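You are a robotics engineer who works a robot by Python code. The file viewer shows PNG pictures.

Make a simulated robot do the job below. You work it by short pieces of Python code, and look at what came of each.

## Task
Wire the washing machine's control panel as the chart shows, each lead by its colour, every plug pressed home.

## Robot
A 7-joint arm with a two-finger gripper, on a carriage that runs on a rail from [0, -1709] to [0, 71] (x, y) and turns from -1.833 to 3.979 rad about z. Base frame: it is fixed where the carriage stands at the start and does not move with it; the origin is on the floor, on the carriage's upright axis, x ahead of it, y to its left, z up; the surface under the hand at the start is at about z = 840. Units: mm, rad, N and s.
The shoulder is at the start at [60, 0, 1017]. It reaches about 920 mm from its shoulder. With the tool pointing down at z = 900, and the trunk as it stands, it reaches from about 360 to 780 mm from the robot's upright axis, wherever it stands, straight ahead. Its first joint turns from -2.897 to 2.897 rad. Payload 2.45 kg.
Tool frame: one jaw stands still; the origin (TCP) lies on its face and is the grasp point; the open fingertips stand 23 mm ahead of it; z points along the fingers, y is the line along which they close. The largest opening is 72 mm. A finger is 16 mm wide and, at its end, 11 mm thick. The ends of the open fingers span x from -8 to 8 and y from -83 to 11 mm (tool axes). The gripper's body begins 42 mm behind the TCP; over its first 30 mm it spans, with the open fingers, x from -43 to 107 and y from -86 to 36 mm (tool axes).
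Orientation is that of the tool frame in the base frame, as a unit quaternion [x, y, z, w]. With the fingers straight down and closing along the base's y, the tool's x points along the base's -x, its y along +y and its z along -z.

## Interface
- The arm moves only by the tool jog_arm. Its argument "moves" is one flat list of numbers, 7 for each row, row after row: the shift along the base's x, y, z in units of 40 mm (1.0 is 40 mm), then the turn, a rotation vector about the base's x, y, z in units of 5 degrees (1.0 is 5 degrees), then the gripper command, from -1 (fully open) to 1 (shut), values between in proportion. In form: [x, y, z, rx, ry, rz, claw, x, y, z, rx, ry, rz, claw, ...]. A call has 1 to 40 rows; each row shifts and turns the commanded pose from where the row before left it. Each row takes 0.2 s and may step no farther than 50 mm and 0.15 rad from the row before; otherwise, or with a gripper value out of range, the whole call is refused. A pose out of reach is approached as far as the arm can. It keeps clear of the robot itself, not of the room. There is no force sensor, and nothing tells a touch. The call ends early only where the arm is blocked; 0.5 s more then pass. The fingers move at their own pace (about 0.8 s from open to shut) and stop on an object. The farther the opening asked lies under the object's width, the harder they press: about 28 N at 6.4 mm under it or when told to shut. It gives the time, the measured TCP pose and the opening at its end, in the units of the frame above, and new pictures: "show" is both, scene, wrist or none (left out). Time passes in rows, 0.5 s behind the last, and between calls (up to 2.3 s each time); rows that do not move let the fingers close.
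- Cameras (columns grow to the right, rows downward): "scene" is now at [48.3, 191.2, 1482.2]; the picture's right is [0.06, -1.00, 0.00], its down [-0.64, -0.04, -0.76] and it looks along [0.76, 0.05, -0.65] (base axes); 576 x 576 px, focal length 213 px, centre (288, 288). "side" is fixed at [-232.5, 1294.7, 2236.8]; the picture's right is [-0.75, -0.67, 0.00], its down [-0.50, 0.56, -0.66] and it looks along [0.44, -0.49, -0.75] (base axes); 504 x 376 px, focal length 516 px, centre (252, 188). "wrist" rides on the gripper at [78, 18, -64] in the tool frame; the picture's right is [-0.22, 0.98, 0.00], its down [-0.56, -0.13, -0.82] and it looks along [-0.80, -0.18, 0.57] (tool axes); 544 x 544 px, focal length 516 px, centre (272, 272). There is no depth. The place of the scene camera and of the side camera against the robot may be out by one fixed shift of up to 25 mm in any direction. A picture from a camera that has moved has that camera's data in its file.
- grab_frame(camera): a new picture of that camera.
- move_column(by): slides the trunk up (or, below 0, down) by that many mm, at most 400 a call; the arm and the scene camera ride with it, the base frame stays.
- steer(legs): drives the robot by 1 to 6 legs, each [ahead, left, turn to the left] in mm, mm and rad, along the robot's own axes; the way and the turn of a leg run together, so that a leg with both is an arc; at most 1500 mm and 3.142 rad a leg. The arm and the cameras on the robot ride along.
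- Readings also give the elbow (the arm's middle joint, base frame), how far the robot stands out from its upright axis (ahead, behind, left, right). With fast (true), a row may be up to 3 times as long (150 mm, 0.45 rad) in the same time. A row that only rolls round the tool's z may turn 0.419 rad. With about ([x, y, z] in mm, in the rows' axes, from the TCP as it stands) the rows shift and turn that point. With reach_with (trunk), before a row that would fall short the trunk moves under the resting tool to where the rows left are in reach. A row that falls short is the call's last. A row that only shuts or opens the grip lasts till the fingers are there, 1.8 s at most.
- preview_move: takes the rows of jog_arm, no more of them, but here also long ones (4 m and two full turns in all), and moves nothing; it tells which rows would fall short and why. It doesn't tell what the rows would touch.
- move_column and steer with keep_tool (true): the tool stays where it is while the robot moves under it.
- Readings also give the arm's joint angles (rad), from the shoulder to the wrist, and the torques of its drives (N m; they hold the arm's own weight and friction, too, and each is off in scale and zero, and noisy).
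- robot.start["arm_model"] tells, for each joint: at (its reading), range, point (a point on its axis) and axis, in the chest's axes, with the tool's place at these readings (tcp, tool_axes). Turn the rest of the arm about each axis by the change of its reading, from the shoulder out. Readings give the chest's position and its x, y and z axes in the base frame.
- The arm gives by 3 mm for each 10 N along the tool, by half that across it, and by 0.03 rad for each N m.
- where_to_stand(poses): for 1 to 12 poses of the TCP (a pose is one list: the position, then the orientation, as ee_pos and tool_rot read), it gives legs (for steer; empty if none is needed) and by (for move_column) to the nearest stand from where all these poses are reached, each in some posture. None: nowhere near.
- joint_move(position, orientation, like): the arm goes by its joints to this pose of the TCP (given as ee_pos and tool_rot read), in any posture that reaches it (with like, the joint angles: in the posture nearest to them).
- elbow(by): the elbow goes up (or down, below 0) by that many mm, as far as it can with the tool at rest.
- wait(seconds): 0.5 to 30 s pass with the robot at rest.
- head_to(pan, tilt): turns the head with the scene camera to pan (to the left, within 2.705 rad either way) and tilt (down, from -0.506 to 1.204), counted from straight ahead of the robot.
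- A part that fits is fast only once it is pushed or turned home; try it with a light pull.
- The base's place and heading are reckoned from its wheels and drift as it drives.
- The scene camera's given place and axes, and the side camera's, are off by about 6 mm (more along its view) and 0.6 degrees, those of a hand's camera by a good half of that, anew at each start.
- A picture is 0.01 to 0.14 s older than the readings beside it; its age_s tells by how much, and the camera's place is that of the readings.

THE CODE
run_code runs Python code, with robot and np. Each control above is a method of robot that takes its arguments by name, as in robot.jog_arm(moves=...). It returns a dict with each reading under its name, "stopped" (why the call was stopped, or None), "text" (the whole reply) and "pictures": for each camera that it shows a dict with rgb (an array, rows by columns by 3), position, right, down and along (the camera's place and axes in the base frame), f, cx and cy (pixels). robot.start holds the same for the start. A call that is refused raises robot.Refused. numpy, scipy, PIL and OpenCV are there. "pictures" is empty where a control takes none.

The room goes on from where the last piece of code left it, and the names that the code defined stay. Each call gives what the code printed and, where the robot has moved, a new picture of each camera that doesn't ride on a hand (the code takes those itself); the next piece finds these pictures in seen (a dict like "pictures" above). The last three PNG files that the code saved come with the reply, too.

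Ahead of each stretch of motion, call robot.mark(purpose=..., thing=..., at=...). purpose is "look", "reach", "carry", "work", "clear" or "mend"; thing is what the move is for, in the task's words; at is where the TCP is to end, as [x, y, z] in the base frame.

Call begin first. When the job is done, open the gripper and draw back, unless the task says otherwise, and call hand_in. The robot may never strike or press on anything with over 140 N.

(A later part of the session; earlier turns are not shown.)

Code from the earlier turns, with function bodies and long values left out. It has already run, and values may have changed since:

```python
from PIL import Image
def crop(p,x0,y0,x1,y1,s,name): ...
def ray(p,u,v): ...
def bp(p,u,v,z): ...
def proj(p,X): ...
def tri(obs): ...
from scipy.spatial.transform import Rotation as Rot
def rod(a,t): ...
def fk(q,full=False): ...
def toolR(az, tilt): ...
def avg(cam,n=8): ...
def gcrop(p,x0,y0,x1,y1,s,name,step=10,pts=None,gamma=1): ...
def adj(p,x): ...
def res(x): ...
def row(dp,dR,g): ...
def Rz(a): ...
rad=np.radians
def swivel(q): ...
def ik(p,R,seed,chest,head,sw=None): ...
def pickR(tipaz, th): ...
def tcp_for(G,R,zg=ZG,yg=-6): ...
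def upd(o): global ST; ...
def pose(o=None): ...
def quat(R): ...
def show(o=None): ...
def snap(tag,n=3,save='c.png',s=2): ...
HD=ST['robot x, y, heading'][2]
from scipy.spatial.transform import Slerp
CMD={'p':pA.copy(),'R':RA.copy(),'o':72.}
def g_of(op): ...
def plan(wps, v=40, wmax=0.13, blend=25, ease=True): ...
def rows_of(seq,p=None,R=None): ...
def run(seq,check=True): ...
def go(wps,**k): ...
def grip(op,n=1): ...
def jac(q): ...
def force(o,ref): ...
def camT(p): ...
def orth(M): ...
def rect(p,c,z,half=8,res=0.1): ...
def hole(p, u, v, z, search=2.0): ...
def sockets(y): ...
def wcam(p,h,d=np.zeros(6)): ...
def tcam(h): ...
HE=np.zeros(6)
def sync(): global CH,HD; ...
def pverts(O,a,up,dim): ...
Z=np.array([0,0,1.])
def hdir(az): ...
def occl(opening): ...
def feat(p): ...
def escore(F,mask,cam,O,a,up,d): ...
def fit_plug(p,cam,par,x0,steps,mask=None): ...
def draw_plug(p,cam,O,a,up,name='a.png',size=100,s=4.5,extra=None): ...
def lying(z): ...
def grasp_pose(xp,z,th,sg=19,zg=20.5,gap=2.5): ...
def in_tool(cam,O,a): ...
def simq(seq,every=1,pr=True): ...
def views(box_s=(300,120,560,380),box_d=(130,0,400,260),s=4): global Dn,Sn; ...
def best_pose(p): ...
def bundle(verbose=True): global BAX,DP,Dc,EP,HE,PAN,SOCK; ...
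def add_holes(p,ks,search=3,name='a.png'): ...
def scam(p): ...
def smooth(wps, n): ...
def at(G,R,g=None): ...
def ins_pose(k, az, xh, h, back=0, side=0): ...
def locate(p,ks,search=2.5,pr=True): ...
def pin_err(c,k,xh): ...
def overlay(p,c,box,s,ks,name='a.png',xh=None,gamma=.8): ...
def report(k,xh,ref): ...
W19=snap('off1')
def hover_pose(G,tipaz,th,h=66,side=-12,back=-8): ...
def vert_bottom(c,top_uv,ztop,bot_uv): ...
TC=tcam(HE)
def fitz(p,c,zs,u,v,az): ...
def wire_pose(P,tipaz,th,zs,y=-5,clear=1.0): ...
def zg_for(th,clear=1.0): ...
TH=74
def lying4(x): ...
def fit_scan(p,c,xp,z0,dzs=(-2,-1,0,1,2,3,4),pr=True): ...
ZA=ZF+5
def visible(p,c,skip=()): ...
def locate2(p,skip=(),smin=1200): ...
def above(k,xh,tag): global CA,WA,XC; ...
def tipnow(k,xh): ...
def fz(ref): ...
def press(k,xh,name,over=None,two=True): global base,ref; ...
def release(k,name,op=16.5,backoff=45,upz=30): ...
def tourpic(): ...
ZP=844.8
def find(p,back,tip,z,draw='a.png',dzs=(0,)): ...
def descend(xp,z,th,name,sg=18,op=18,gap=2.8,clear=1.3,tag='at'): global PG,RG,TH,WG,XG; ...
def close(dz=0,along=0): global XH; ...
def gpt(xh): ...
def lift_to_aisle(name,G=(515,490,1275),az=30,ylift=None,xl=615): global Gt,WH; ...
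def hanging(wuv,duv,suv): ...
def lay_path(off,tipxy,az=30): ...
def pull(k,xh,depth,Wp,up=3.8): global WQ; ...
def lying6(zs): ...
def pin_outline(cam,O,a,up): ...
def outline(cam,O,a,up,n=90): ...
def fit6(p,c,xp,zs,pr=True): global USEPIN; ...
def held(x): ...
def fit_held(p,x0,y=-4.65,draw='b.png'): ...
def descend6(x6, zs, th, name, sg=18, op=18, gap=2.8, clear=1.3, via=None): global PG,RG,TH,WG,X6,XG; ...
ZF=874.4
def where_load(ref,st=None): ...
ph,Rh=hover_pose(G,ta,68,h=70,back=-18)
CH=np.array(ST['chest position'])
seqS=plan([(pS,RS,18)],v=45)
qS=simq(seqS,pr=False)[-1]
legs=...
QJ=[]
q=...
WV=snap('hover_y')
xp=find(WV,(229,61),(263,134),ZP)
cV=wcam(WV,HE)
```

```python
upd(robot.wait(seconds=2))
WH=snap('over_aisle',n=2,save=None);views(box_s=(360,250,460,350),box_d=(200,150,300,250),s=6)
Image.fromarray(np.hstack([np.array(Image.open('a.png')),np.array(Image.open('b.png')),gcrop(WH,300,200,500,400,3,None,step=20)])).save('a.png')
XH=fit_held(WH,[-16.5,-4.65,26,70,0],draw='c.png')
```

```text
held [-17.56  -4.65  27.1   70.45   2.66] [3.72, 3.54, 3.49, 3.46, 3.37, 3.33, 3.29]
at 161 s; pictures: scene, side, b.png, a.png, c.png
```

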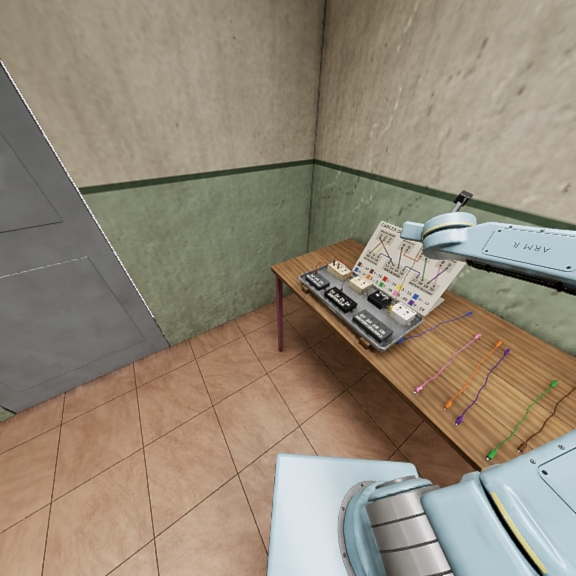

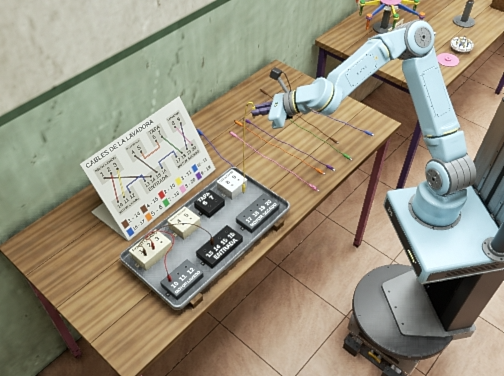

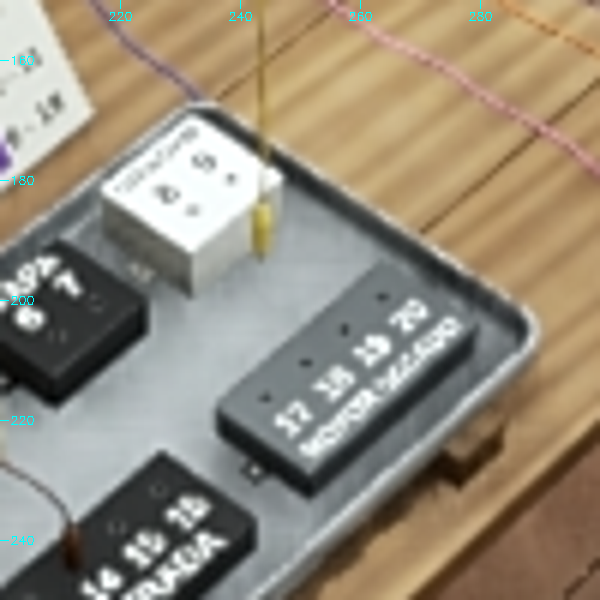

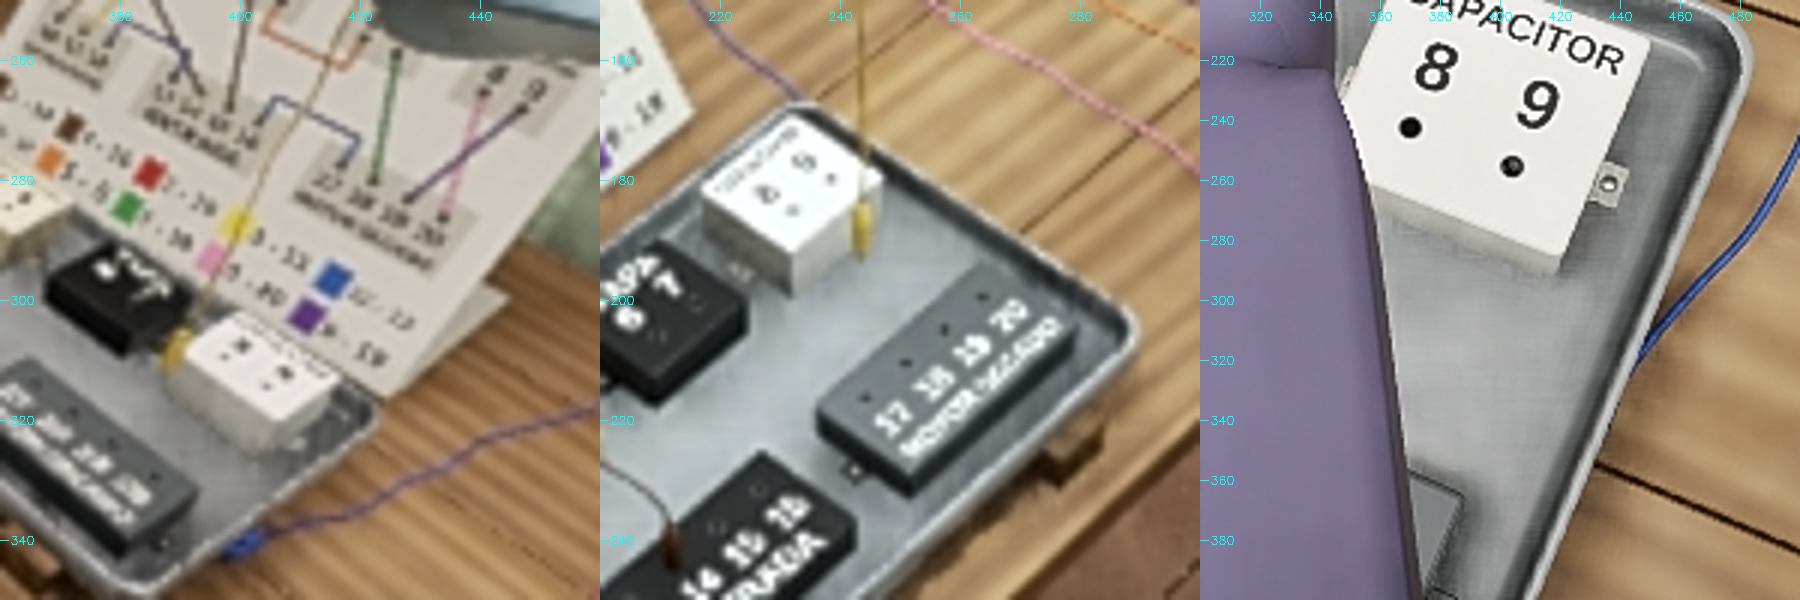

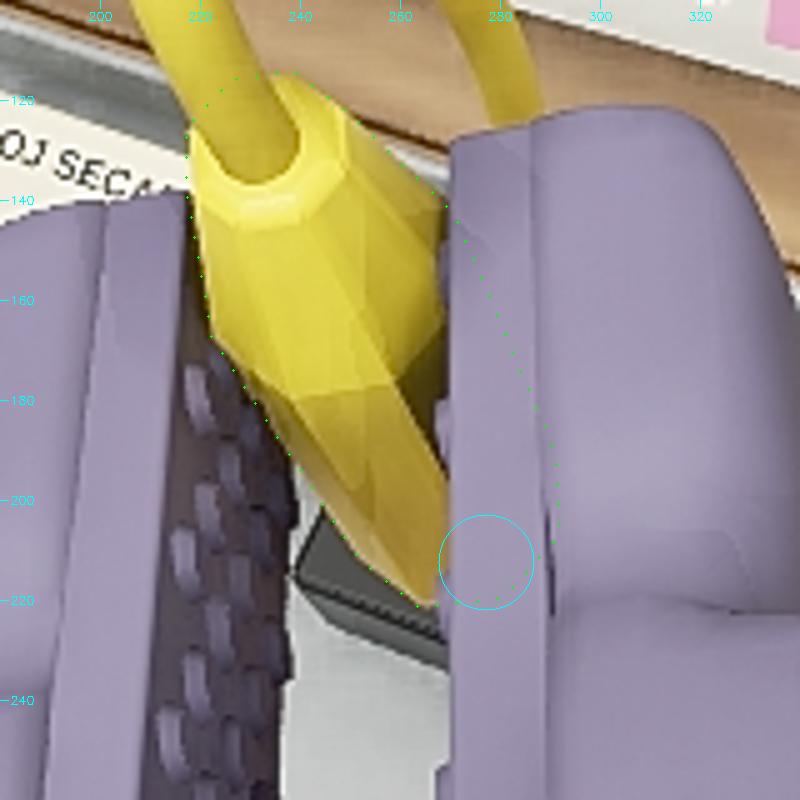

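```python
Gt=gpt(XH);off=hanging(None,(243.6,188),(389.3,308.5))
wp,R1,(x,y,zt)=lay_path(off,(550,455));print(x,y,zt)
pI,RI=ins_pose(3,30,XH,7)
wp+=[(at([x+16,610,1115],R1),R1,0,35),(at([570,745,1040],RI),RI,0,35),(pI+[-2,-4,45],RI,0,25),(pI,RI,0,12)]
seq=plan(wp);simq(seq+[(pI-[0,0,18],RI,0)],8)
robot.mark(purpose='carry',thing='yellow lead',at=[float(v) for v in pI])
run(seq);above(3,XH,'above3');views(box_s=(290,220,470,370),box_d=(110,140,330,330),s=4)
```

```text
hanging [535.81 487.14 955.79] [array([0.3, 0.9]), array([ 0.7, -0.4])] offset [  18.14   24.75 -323.89]
531.8560174547436 430.24716295992073 1222.2928053006422
0 [ 504.91  444.53 1282.36] [ 1.34  0.71  1.61  1.95  1.4  -1.02  1.86] 0.0 0.02 
8 [ 520.9   461.64 1187.71] [ 1.19  0.82  1.39  2.04  1.07 -1.12  2.18] 0.0 0.07 
16 [ 550.62  702.66 1062.81] [ 0.47  1.17  0.99  1.34  1.01 -1.11  2.15] 0.0 0.13 
24 [584.43 780.74 961.37] [ 0.21  1.46  0.88  0.75  0.95 -0.85  1.96] 0.0 0.01 
25 [584.43 780.74 943.37] [ 0.21  1.49  0.87  0.73  0.93 -0.84  1.98] 0.0 0.03 
t 166.3 pos [585.8, 781.0, 959.8] err [ 1.37  0.26 -1.57] [-0.03 -0.16  0.04] open 8.7 q [ 0.26  1.52  1.11  0.75  0.83 -0.92  1.87] sw 64 chestz 1094.3 
held [-16.11  -4.65  29.    65.33   9.58] [3.51, 3.49, 3.39, 3.26, 3.24, 3.23, 3.07]
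pin err (array([4.17, 2.32, 6.61]), array([4.52, 2.52])) with earlier fit [1.42 0.73 5.83]
at 168 s; pictures: scene, side, c.png, a.png, b.png
```

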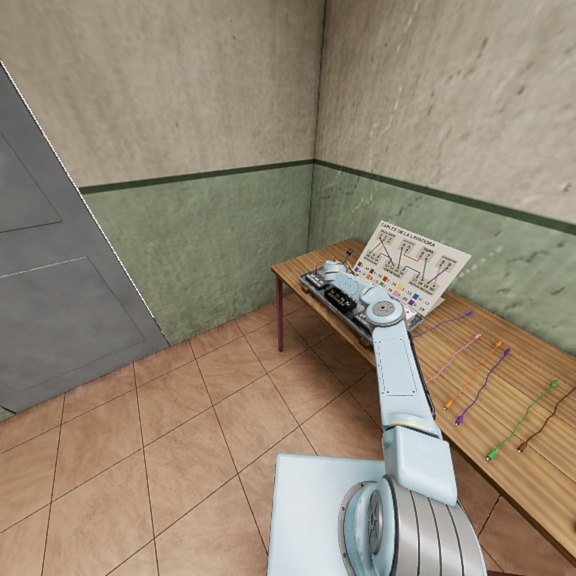

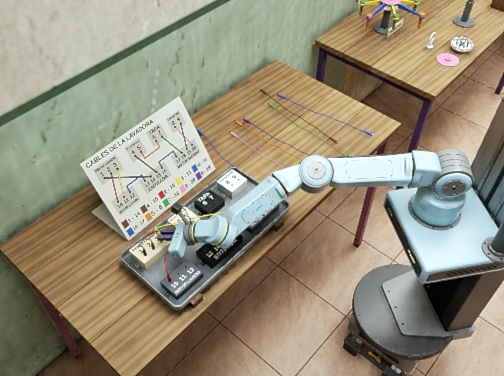

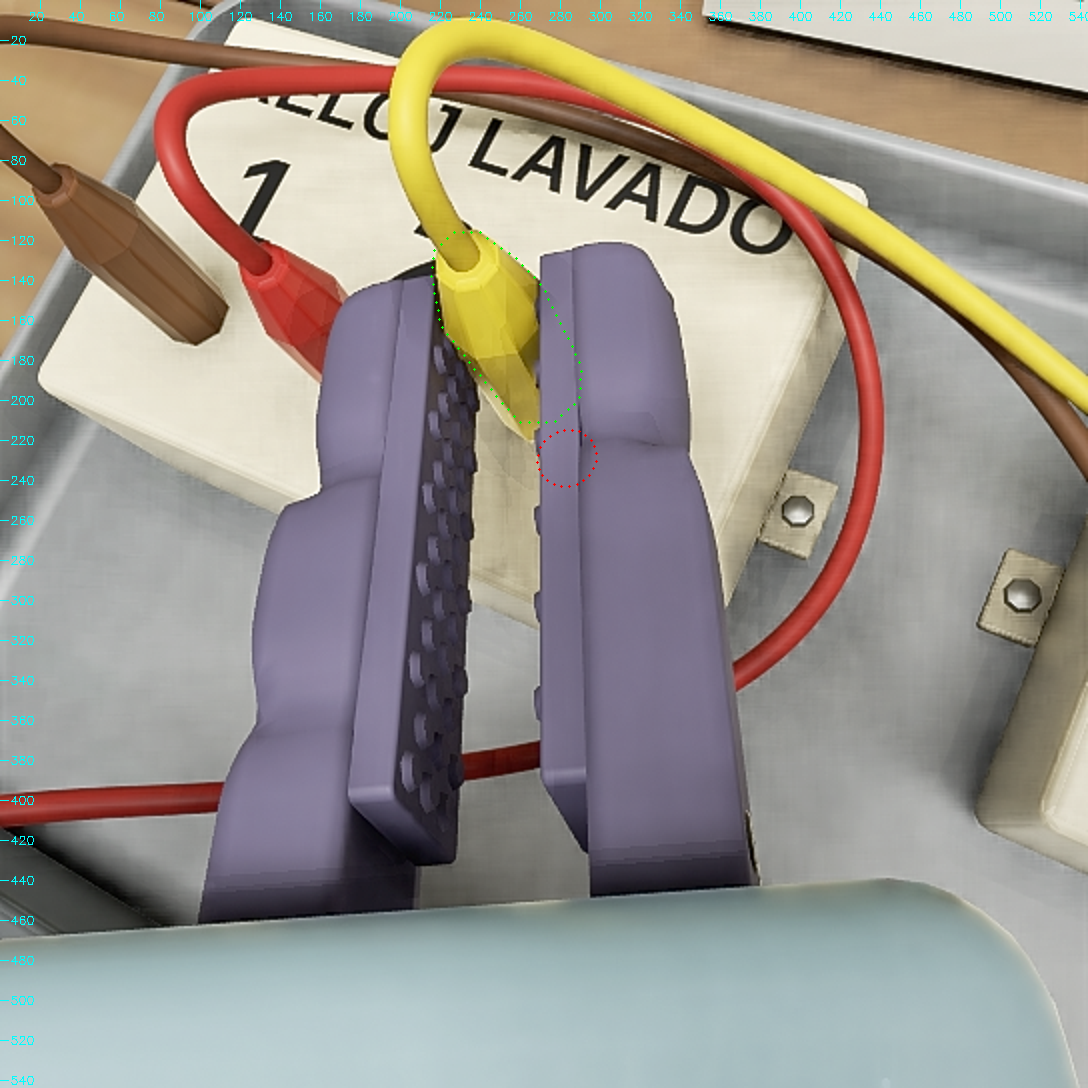

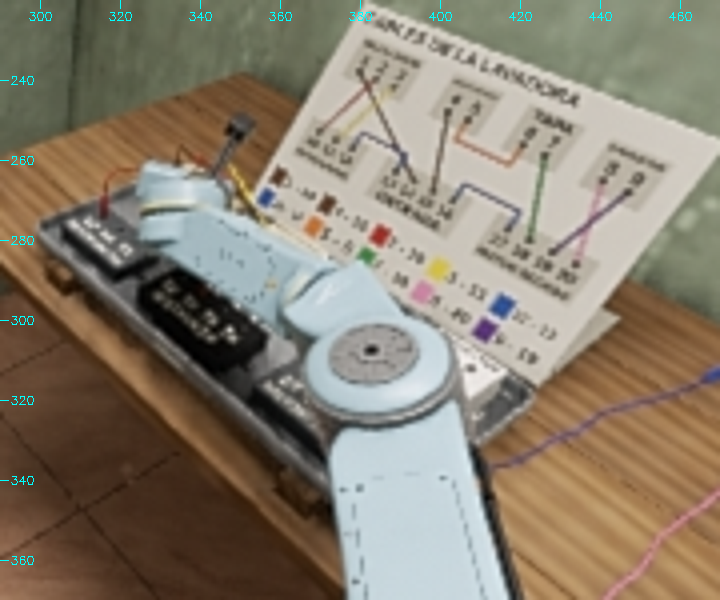

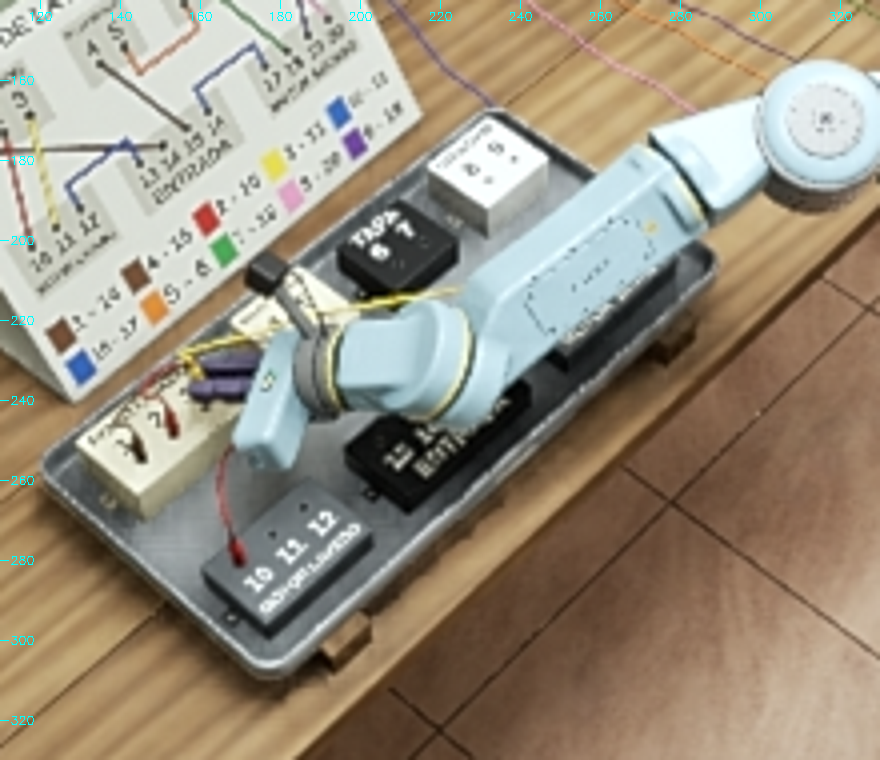

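```python
def standing(k,dz=0):
    def par(x):
        a=-Z+np.array([x[3],x[4],0])*np.pi/180 if len(x)>3 else -Z;a=a/np.linalg.norm(a);up=hdir(rad(x[2]));up=up-a*(up@a);up/=np.linalg.norm(up)
        return SOCK[k]+[x[0],x[1],dz],a,up
    return par
def fit_standing(p,c,k,dz=0):
    out=[fit_plug(p,c,standing(k,dz),[0,0,r,0,0],[.7,.7,8,1,1]) for r in(0,15,30)];x,s=max(out,key=lambda t:t[1]);return x,s
x,s=fit_standing(WA,CA,1);print('plug1',x,s);im1=draw_plug(WA,CA,*standing(1)(x),None,size=70,s=5)
c19=wcam(W19,HE,DP[id(W19)]);s3=bp(c19,1005/2,692/2,876.5);print('screw',s3,bp(CA,798/2,511/2,876.5)-s3)
x,s=fit_standing(W19,c19,1);print('plug1 in W19',x,s)
Image.fromarray(np.hstack([im1,draw_plug(WA,TC,*held(XH),None,size=70,s=5)])).save('a.png')
print(pin_err(CA,3,XH))
```

```text
plug1 [  0.25  -0.04 -32.98   0.09   0.94] 5.280975913150553
screw [615.84 767.38 876.5 ] [-0.18 -0.21  0.  ]
plug1 in W19 [-0.08  0.4  17.79 -0.21  1.36] 5.557516186229688
(array([1.42, 0.73, 5.83]), array([ 0.09, -0.04]))
at 168 s; pictures: a.png
```

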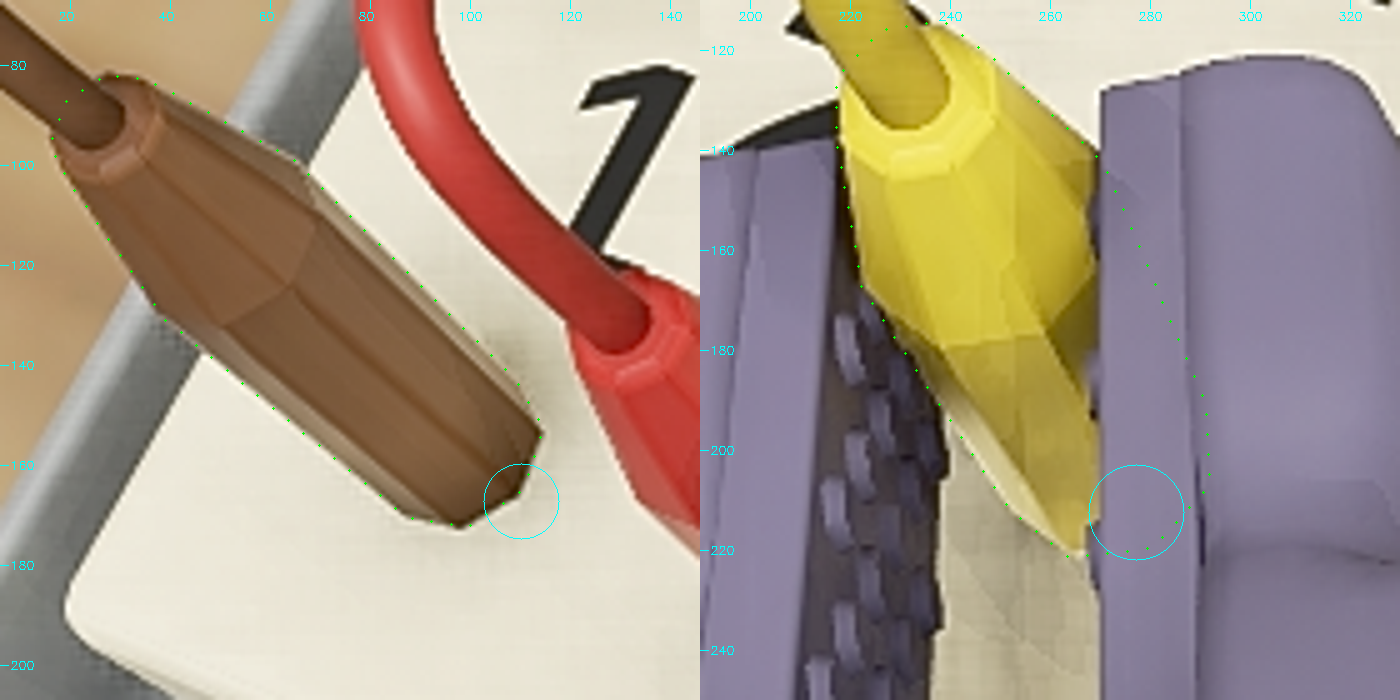

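```python
ok=press(3,XH,'yellow')
```

```text
t 169.1 pos [583.8, 780.2, 950.1] err [0.79 0.18 1.56] [ 0.19 -0.36  0.01] open 8.7 q [ 0.26  1.54  1.1   0.76  0.8  -0.93  1.9 ] sw 64 chestz 1094.4 
   tip [-0.41 -0.42 -4.13] Fz -7.4
t 170.5 pos [583.0, 780.3, 943.9] err [-0.01  0.28  9.6 ] [ 0.56 -0.86 -0.1 ] open 8.7 q [ 0.25  1.55  1.09  0.74  0.78 -0.92  1.92] sw 64 chestz 1094.3 
   tip [ -0.88  -0.12 -10.11] Fz -19.9
   by camera [-1.4   0.24 -9.75]
t 172.3 pos [583.5, 780.7, 944.4] err [ 0.49  0.68 -5.19] [-0.26  0.21  0.23] open 8.7 q [ 0.26  1.54  1.1   0.75  0.81 -0.92  1.89] sw 64 chestz 1093.9 
   pull Fz 8.0 tip [-0.85 -0.36 -9.39] moved 0.37 lag 4.5
HOLDS
at 172 s; pictures: scene, side, b.png
```

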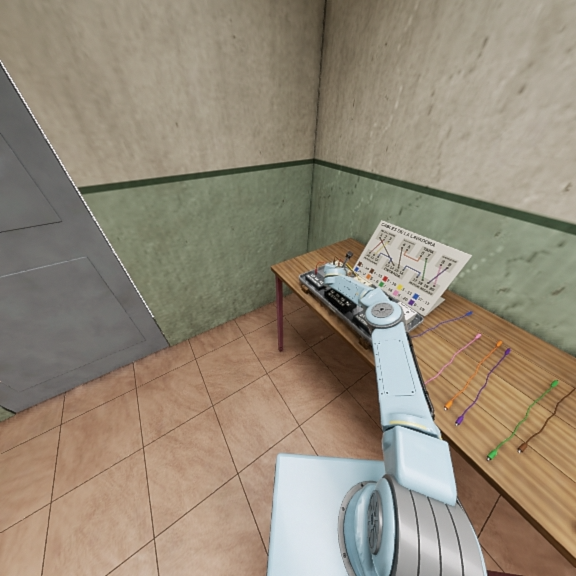

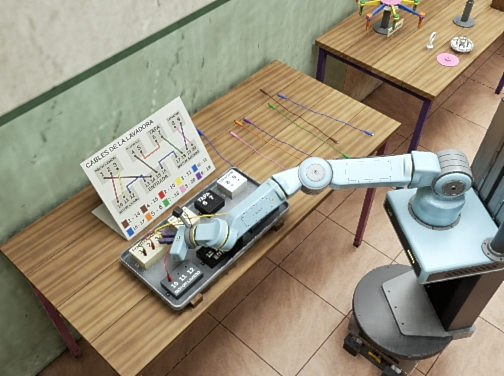

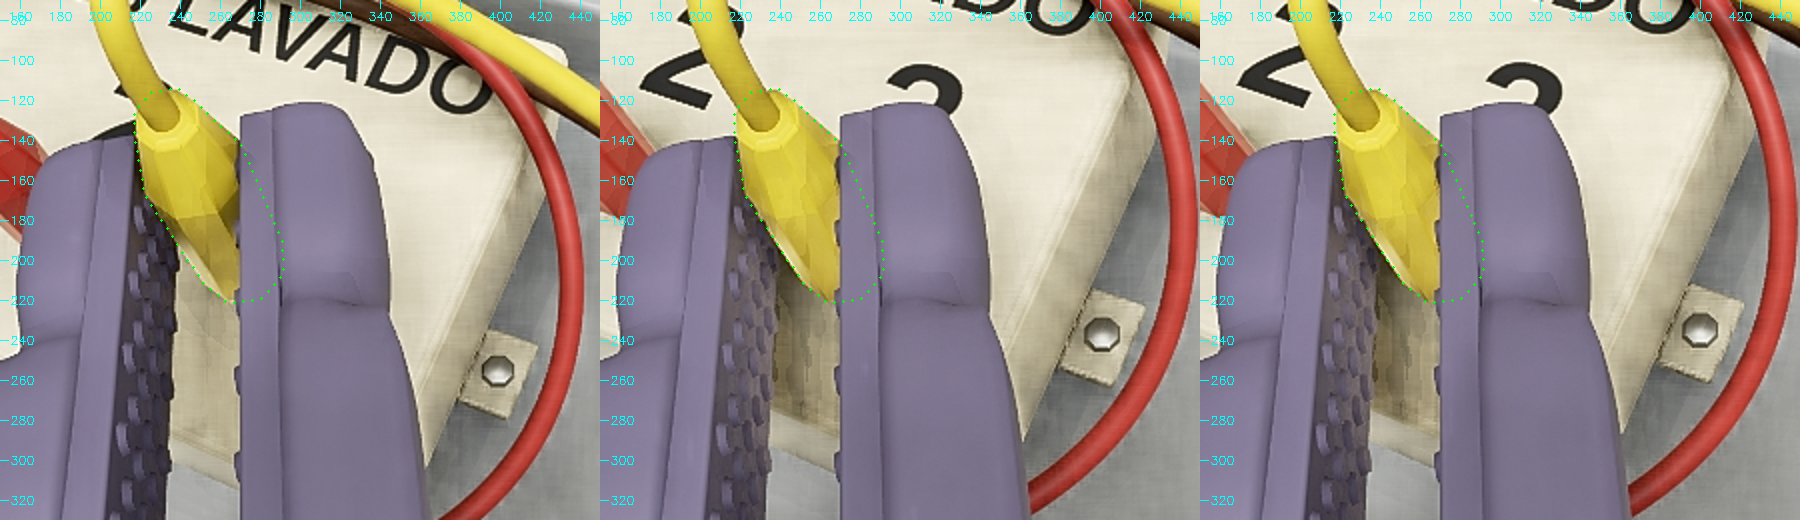

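```python
release(3,'yellow')
def to_aisle(G,name,ta=-97,via_y=620):
    global WV
    ph,Rh=hover_pose([G[0],G[1],ZA],ta,77,h=76,back=-18)
    az0=np.degrees(np.arctan2(CMD['R'][1,2],CMD['R'][0,2]))
    seq=plan([(CMD['p']+[-10,-18,60],toolR(rad(az0+10),rad(58)),20),([540,via_y,1045],toolR(rad(65),rad(20)),20),(ph+[0,3,25],Rh,20),(ph,Rh,20,20)],v=44,wmax=.145)
    qs=np.array(simq(seq,pr=False));print('j5 max',qs[:,4].max().round(2),'j6',qs[:,5].max().round(2))
    robot.mark(purpose='reach',thing=name,at=[float(v) for v in ph])
    run(seq);WV=snap('hover');views(box_s=(290,220,470,370),box_d=(110,140,330,330),s=4)
to_aisle((545,485),'yellow lead, second plug')
```

```text
t 173.8 pos [546.8, 755.9, 977.2] err [ 1.26  0.98 -0.09] [ 0.18 -0.1   0.33] open 15.9 q [ 0.38  1.45  1.15  1.1   0.84 -1.16  2.05] sw 65 chestz 1092.1 
j5 max 2.61 j6 -0.98
t 177.2 pos [559.7, 517.7, 948.9] err [-1.43 -0.21 -1.3 ] [-0.12 -0.37  0.11] open 19.9 q [ 0.61  1.38  1.23  0.92  2.53 -2.01  0.39] sw 68 chestz 1096.5
at 177 s; pictures: scene, side, c.png, a.png, b.png
```

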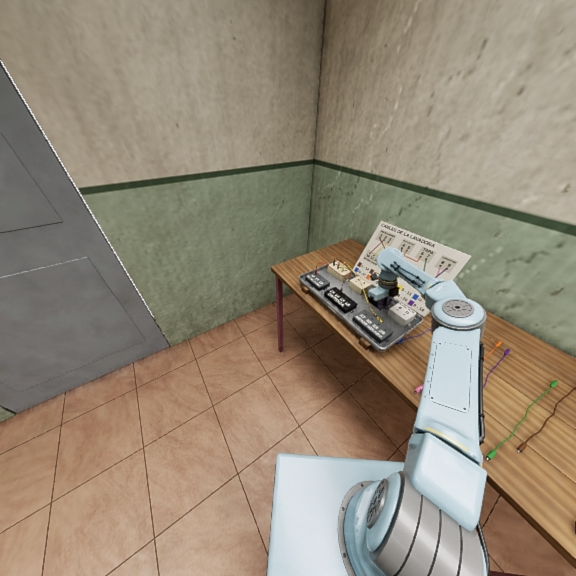

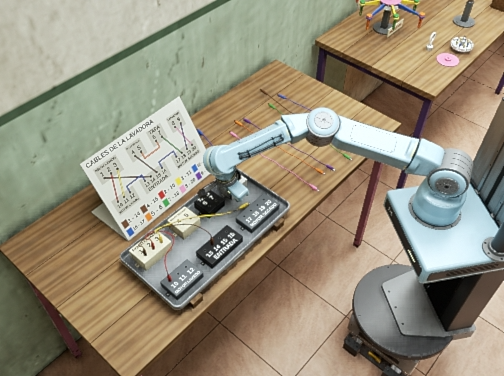

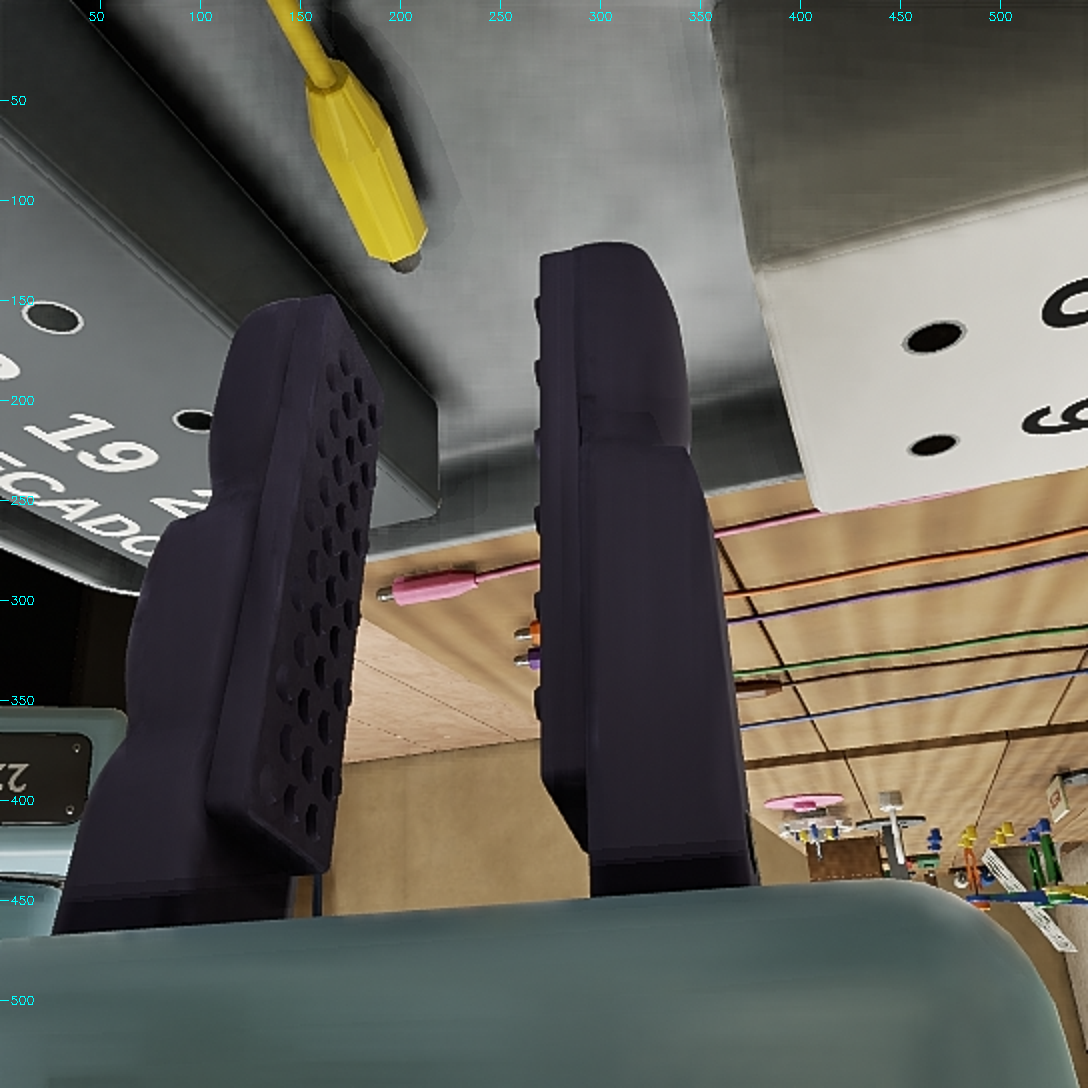

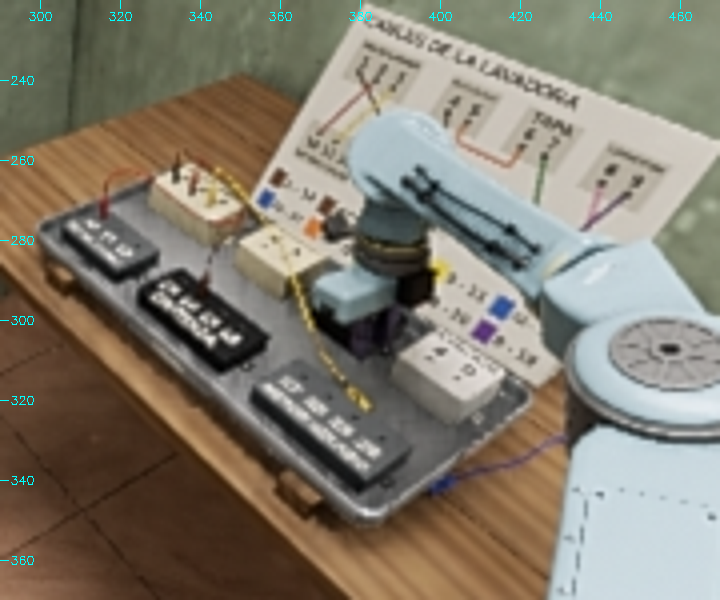

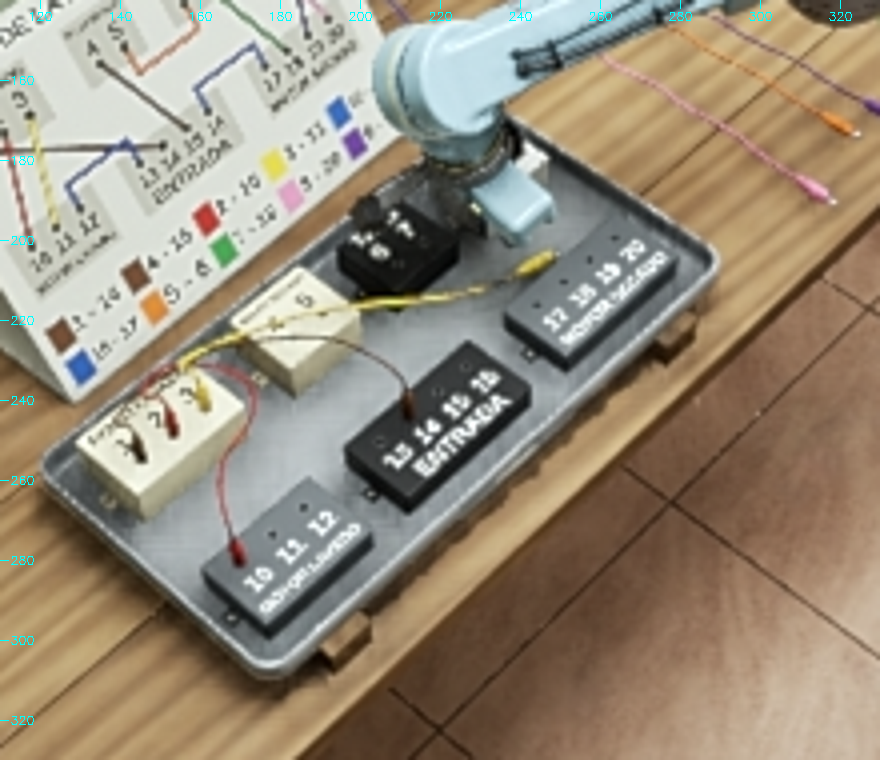

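```python
def find6(p,back,tip,zs,c=None):
    c=c or locate2(p);z=zs+5.5;B=bp(c,*back,z+1);T=bp(c,*tip,z);az=np.degrees(np.arctan2(*(T-B)[1::-1]));O=T-7.5*hdir(rad(az))
    x6=fit6(p,c,[O[0],O[1],az],zs);draw_plug(p,c,*lying6(zs)(x6),'a.png',size=80,s=5)
    O,a,_=lying6(zs)(x6);print('G',O-19*a);return x6
x6=find6(WV,(163,38),(203,129),ZF)
```

```text
hole 8 [-0.86  0.41] 5603 
 hole 9 [-0.87  0.35] 4502 
 hole 18 [-0.62  0.43] 7957 
   6.25 [ 524.52  479.64 -102.7     4.54   21.01]
   6.25 [ 524.52  479.64 -102.7     4.54   21.01]
   6.25 [ 524.52  479.66 -102.73    4.58   21.03]
G [528.68 498.12 881.3 ]
at 177 s; pictures: a.png
```

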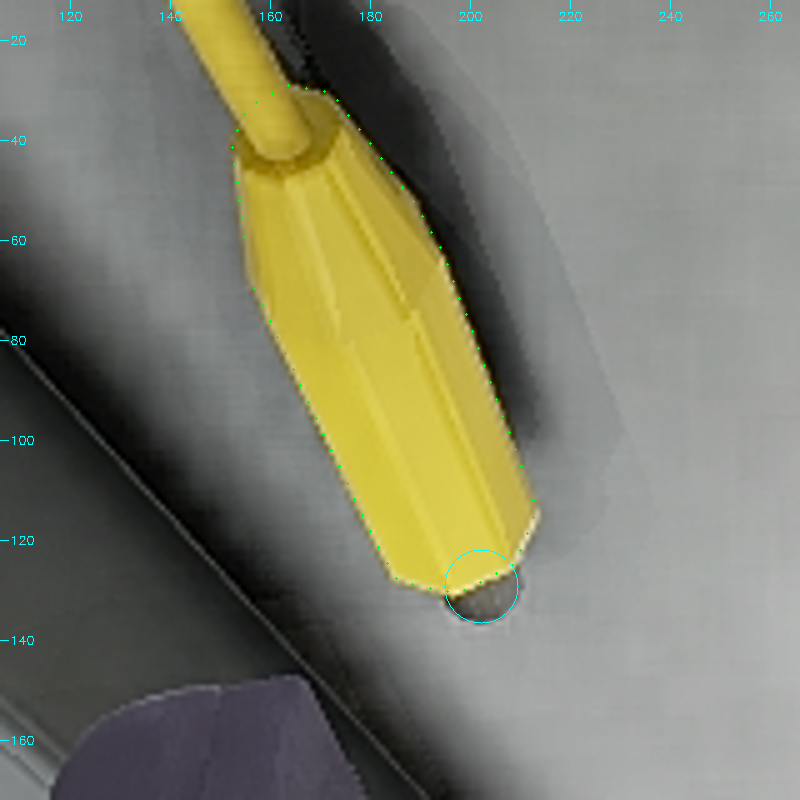

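```python
def descend6(x6,zs,th,name,sg=19,op=17,gap=2.8,clear=1.5,lean=0,slide=0,via=None):
    global PG,RG,WG,XG,TH,X6
    O,a,_=lying6(zs)(x6);tt=min(90,th+x6[3]);RG=pickR(rad(x6[2]),rad(tt));G=O-a*sg;TH=tt-x6[3]
    if lean:
        R2=rod(a,rad(lean))@RG;RG=R2 if (R2[:,1]@Z)*lean<0 else rod(a,rad(-lean))@RG   # lean>0: hand's top goes to the fixed finger's side
    PG=G-RG@np.array([0,-4.6-gap,20.3]);low=min((PG+RG@np.array([8,y,23]))[2] for y in(6,-op-6));PG=PG-RG[:,2]*max(0,zs+clear-low)/abs(RG[2,2])
    robot.mark(purpose='reach',thing=name,at=[float(v) for v in PG])
    L=PG-a*slide;upv=-RG[:,2]*[1,0,0]*0+Z+(RG[:,1]*[1,1,0])*np.tan(rad(lean))
    go((via or [])+[(L+upv*(32 if lean else 16),RG,op,28),(L,RG,op,9)]+([(PG,RG,op,6)] if slide else []))
    WG=snap('at',save=None);c=wcam(WG,HE);X6=fit6(WG,c,x6,zs,pr=False)
    O,a,up=lying6(zs)(X6);Ot,at_=in_tool(c,O,a);XG=(Ot,at_);TH=np.degrees(np.arctan2(-at_[0],at_[2]));print('plug',X6,'in tool',Ot,at_,'th',round(TH,1),'zg',round(Ot[2]-Ot[0]*at_[2]/at_[0],2))
    im=draw_plug(WG,c,O,a,up,None,size=136,s=2.8);Image.fromarray(im).save('b.png')
descend6(x6,ZF,71,'yellow lead, second plug',sg=20,op=14.2,gap=2.9,lean=6,slide=11);print(RG[:,2],RG[:,1])
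```

```text
t 179.3 pos [538.5, 501.2, 899.2] err [-0.84 -0.94 -1.46] [ 0.11 -0.21  0.17] open 14.1 q [ 0.66  1.45  1.23  0.99  2.58 -1.98  0.47] sw 69 chestz 1096.9 
plug [ 524.02  480.18 -103.04    6.65   27.75] in tool [-17.6   -7.62  26.  ] [-0.93 -0.    0.36] th 69.0 zg 19.23
[-0.15 -0.22 -0.96] [ 0.97 -0.21 -0.1 ]
at 179 s; pictures: scene, side, b.png
```

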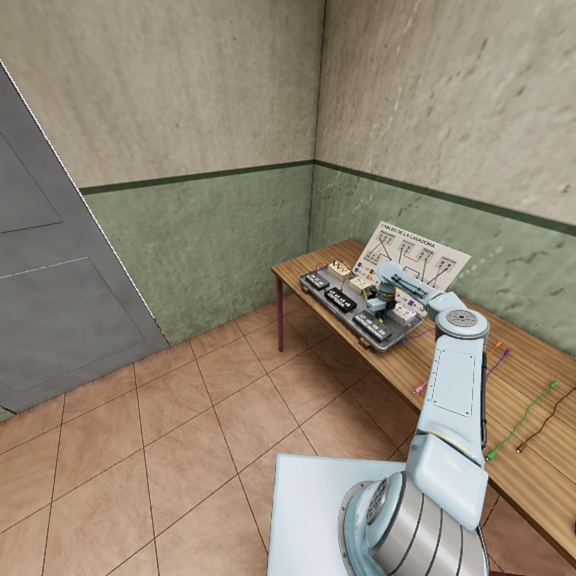

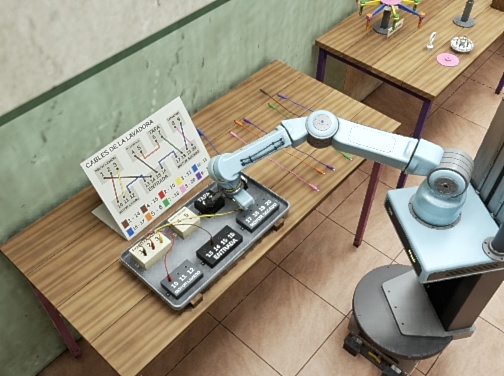

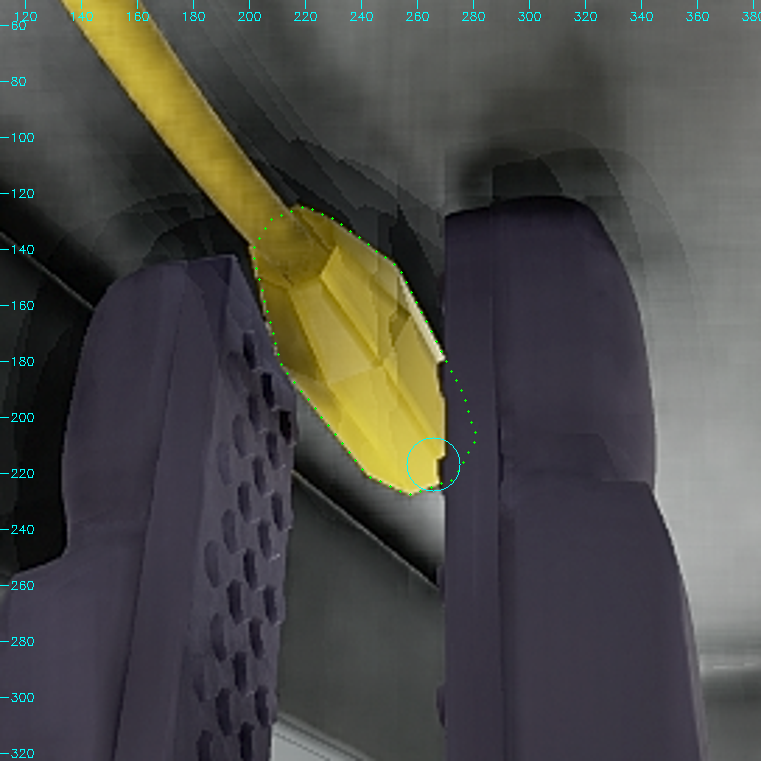

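```python
def close(dz=0,along=0,shift=True):
    global XH
    Ot,at_=XG;ymid=Ot[1]-at_[1]*17;sh=np.clip(ymid+4.9,-4,0) if shift else 0
    pc=CMD['p']+RG@np.array([0,sh,0])+[0,0,dz]+along*RG@at_
    run(([(pc,RG,CMD['o'])] if (shift or dz or along) else [])+[(pc,RG,0),(pc,RG,0)],check=False)
    W=snap('held',save=None);XH=fit_held(W,[Ot[0],-4.65,Ot[2],TH],draw='a.png');print('zg',round(XH[2]+XH[0]/np.tan(rad(XH[3])),2),'expected',Ot,TH)
    assert 8<ST['opening']<11
def aisle_to(k,az,name,hi=1030):
    p0=CMD['p'].copy();R0_=CMD['R'].copy();pI,RI=ins_pose(k,az,XH,7);f=lambda t:p0[1]+(pI[1]-p0[1])*t
    wp=[(p0+[2,0,45],R0_,0,20),([535,f(.25),hi-10],toolR(rad(62),rad(18)),0),([pI[0]+8,f(.88),hi-10],toolR(rad(az+6),rad(XH[3]-10)),0),(pI+[0,0,30],RI,0,30),(pI,RI,0,12)]
    seq=plan(wp,v=40,wmax=.14);qs=np.array(simq(seq,pr=False));print('j5 max',qs[:,4].max().round(2),'j7 max',qs[:,6].max().round(2))
    robot.mark(purpose='carry',thing=name,at=[float(v) for v in pI])
    run(seq);above(k,XH,f'above{k}')
close(shift=False);aisle_to(11,26,'yellow lead, second plug')
```

```text
t 180.0 pos [538.5, 501.7, 899.1] err [-0.84 -0.44 -1.56] [ 0.11 -0.21  0.17] open 9.1 q [ 0.66  1.45  1.22  0.99  2.58 -1.98  0.47] sw 69 chestz 1096.9 
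held [-19.76  -4.65  26.98  72.46   0.28] [4.8, 4.55, 4.55, 4.53, 4.46, 4.38, 4.37]
zg 20.74 expected [-17.6   -7.62  26.  ] 68.95975645640289
j5 max 2.65 j7 max 2.13
t 184.2 pos [470.6, 819.8, 946.1] err [ 0.33  1.22 -0.67] [0.13 0.02 0.03] open 9.1 q [ 0.1   1.49  0.98  0.89  0.96 -1.25  2.2 ] sw 57 chestz 1095.1 
 hole 12 [ 0.29 -0.07] 13341 
held [-19.66  -4.65  26.79  72.89   0.41] [4.07, 3.95, 3.93, 3.91, 3.75, 3.63, 3.51]
pin err (array([0.39, 1.62, 6.42]), array([-0.39, -0.11])) with earlier fit [0.6  1.72 6.26]
at 184 s; pictures: scene, side, a.png, c.png
```

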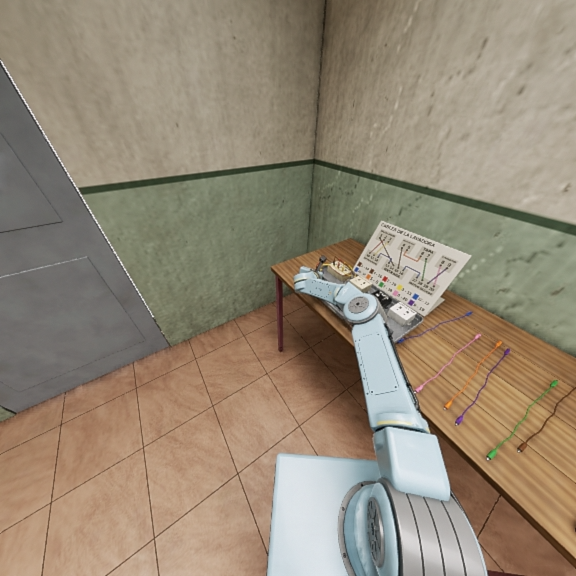

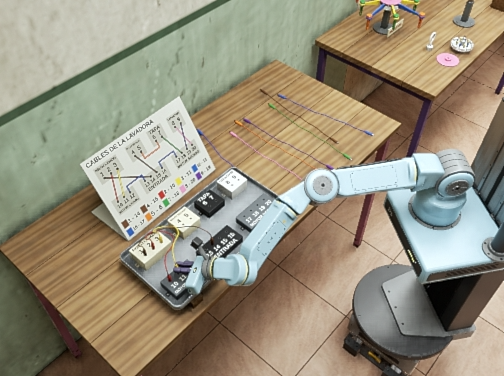

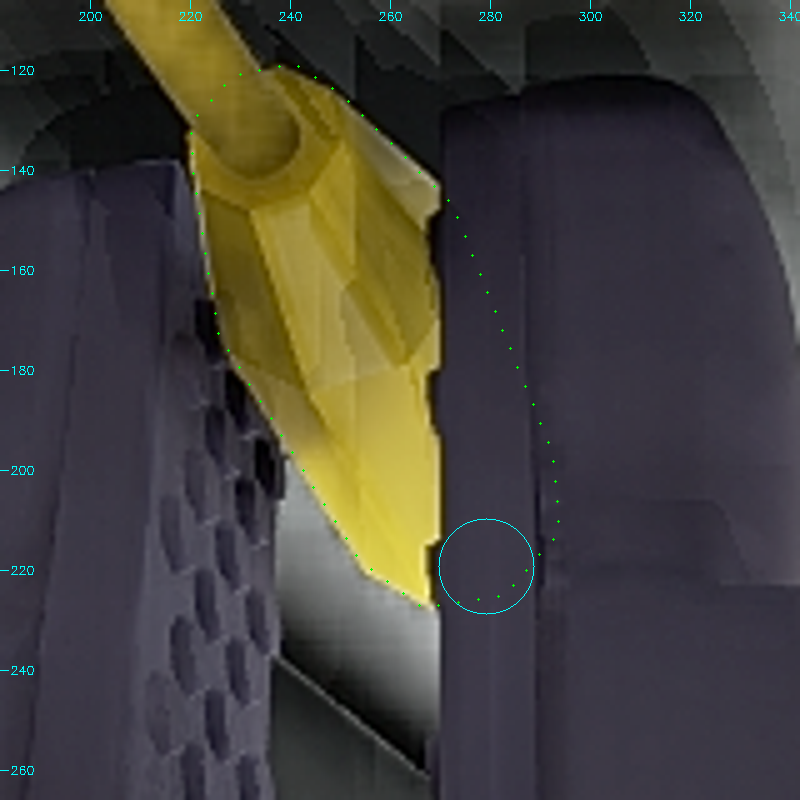

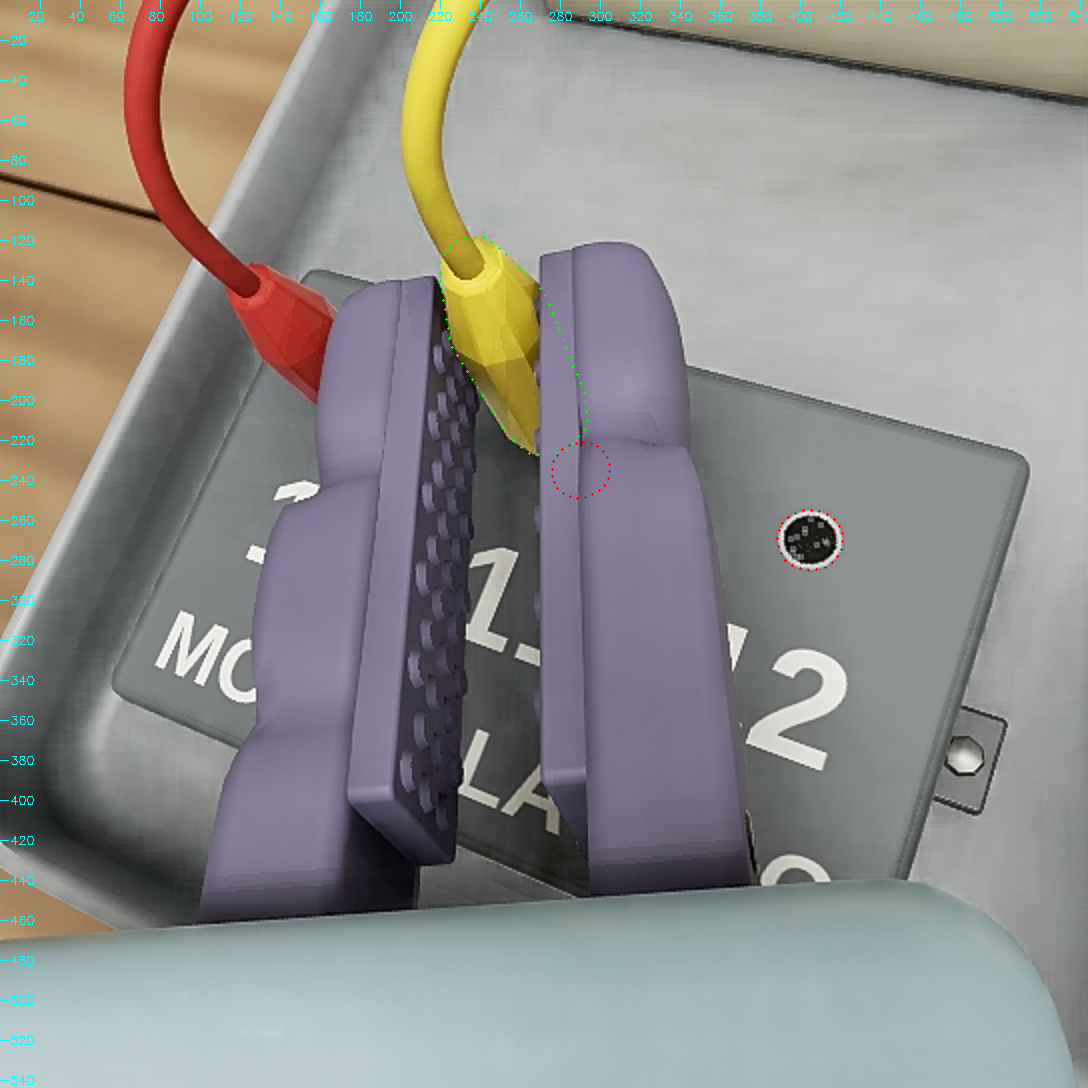

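```python
XH=(XH+XC)/2;ok=press(11,XH,'yellow',two=False)
```

```text
t 185.6 pos [469.6, 818.3, 928.5] err [-0.18  1.39  8.4 ] [ 0.88 -0.89  0.28] open 9.1 q [ 0.1   1.52  0.96  0.88  0.92 -1.25  2.25] sw 56 chestz 1094.4 
   tip [ -0.27   0.31 -10.75] Fz -18.2
 hole 12 [0.03 0.42] 16624 
   by camera [  0.2    0.04 -10.47]
t 186.4 pos [469.9, 818.3, 928.6] err [ 0.12  1.39 -5.16] [0.1  0.37 0.36] open 9.1 q [ 0.1   1.5   0.97  0.9   0.94 -1.25  2.23] sw 56 chestz 1093.4 
 hole 12 [-0.21  0.24] 15176 
   pull Fz 5.2 tip [  0.01  -0.14 -10.37] moved 0.11 lag 4.4
HOLDS
at 186 s; pictures: scene, side, b.png
```

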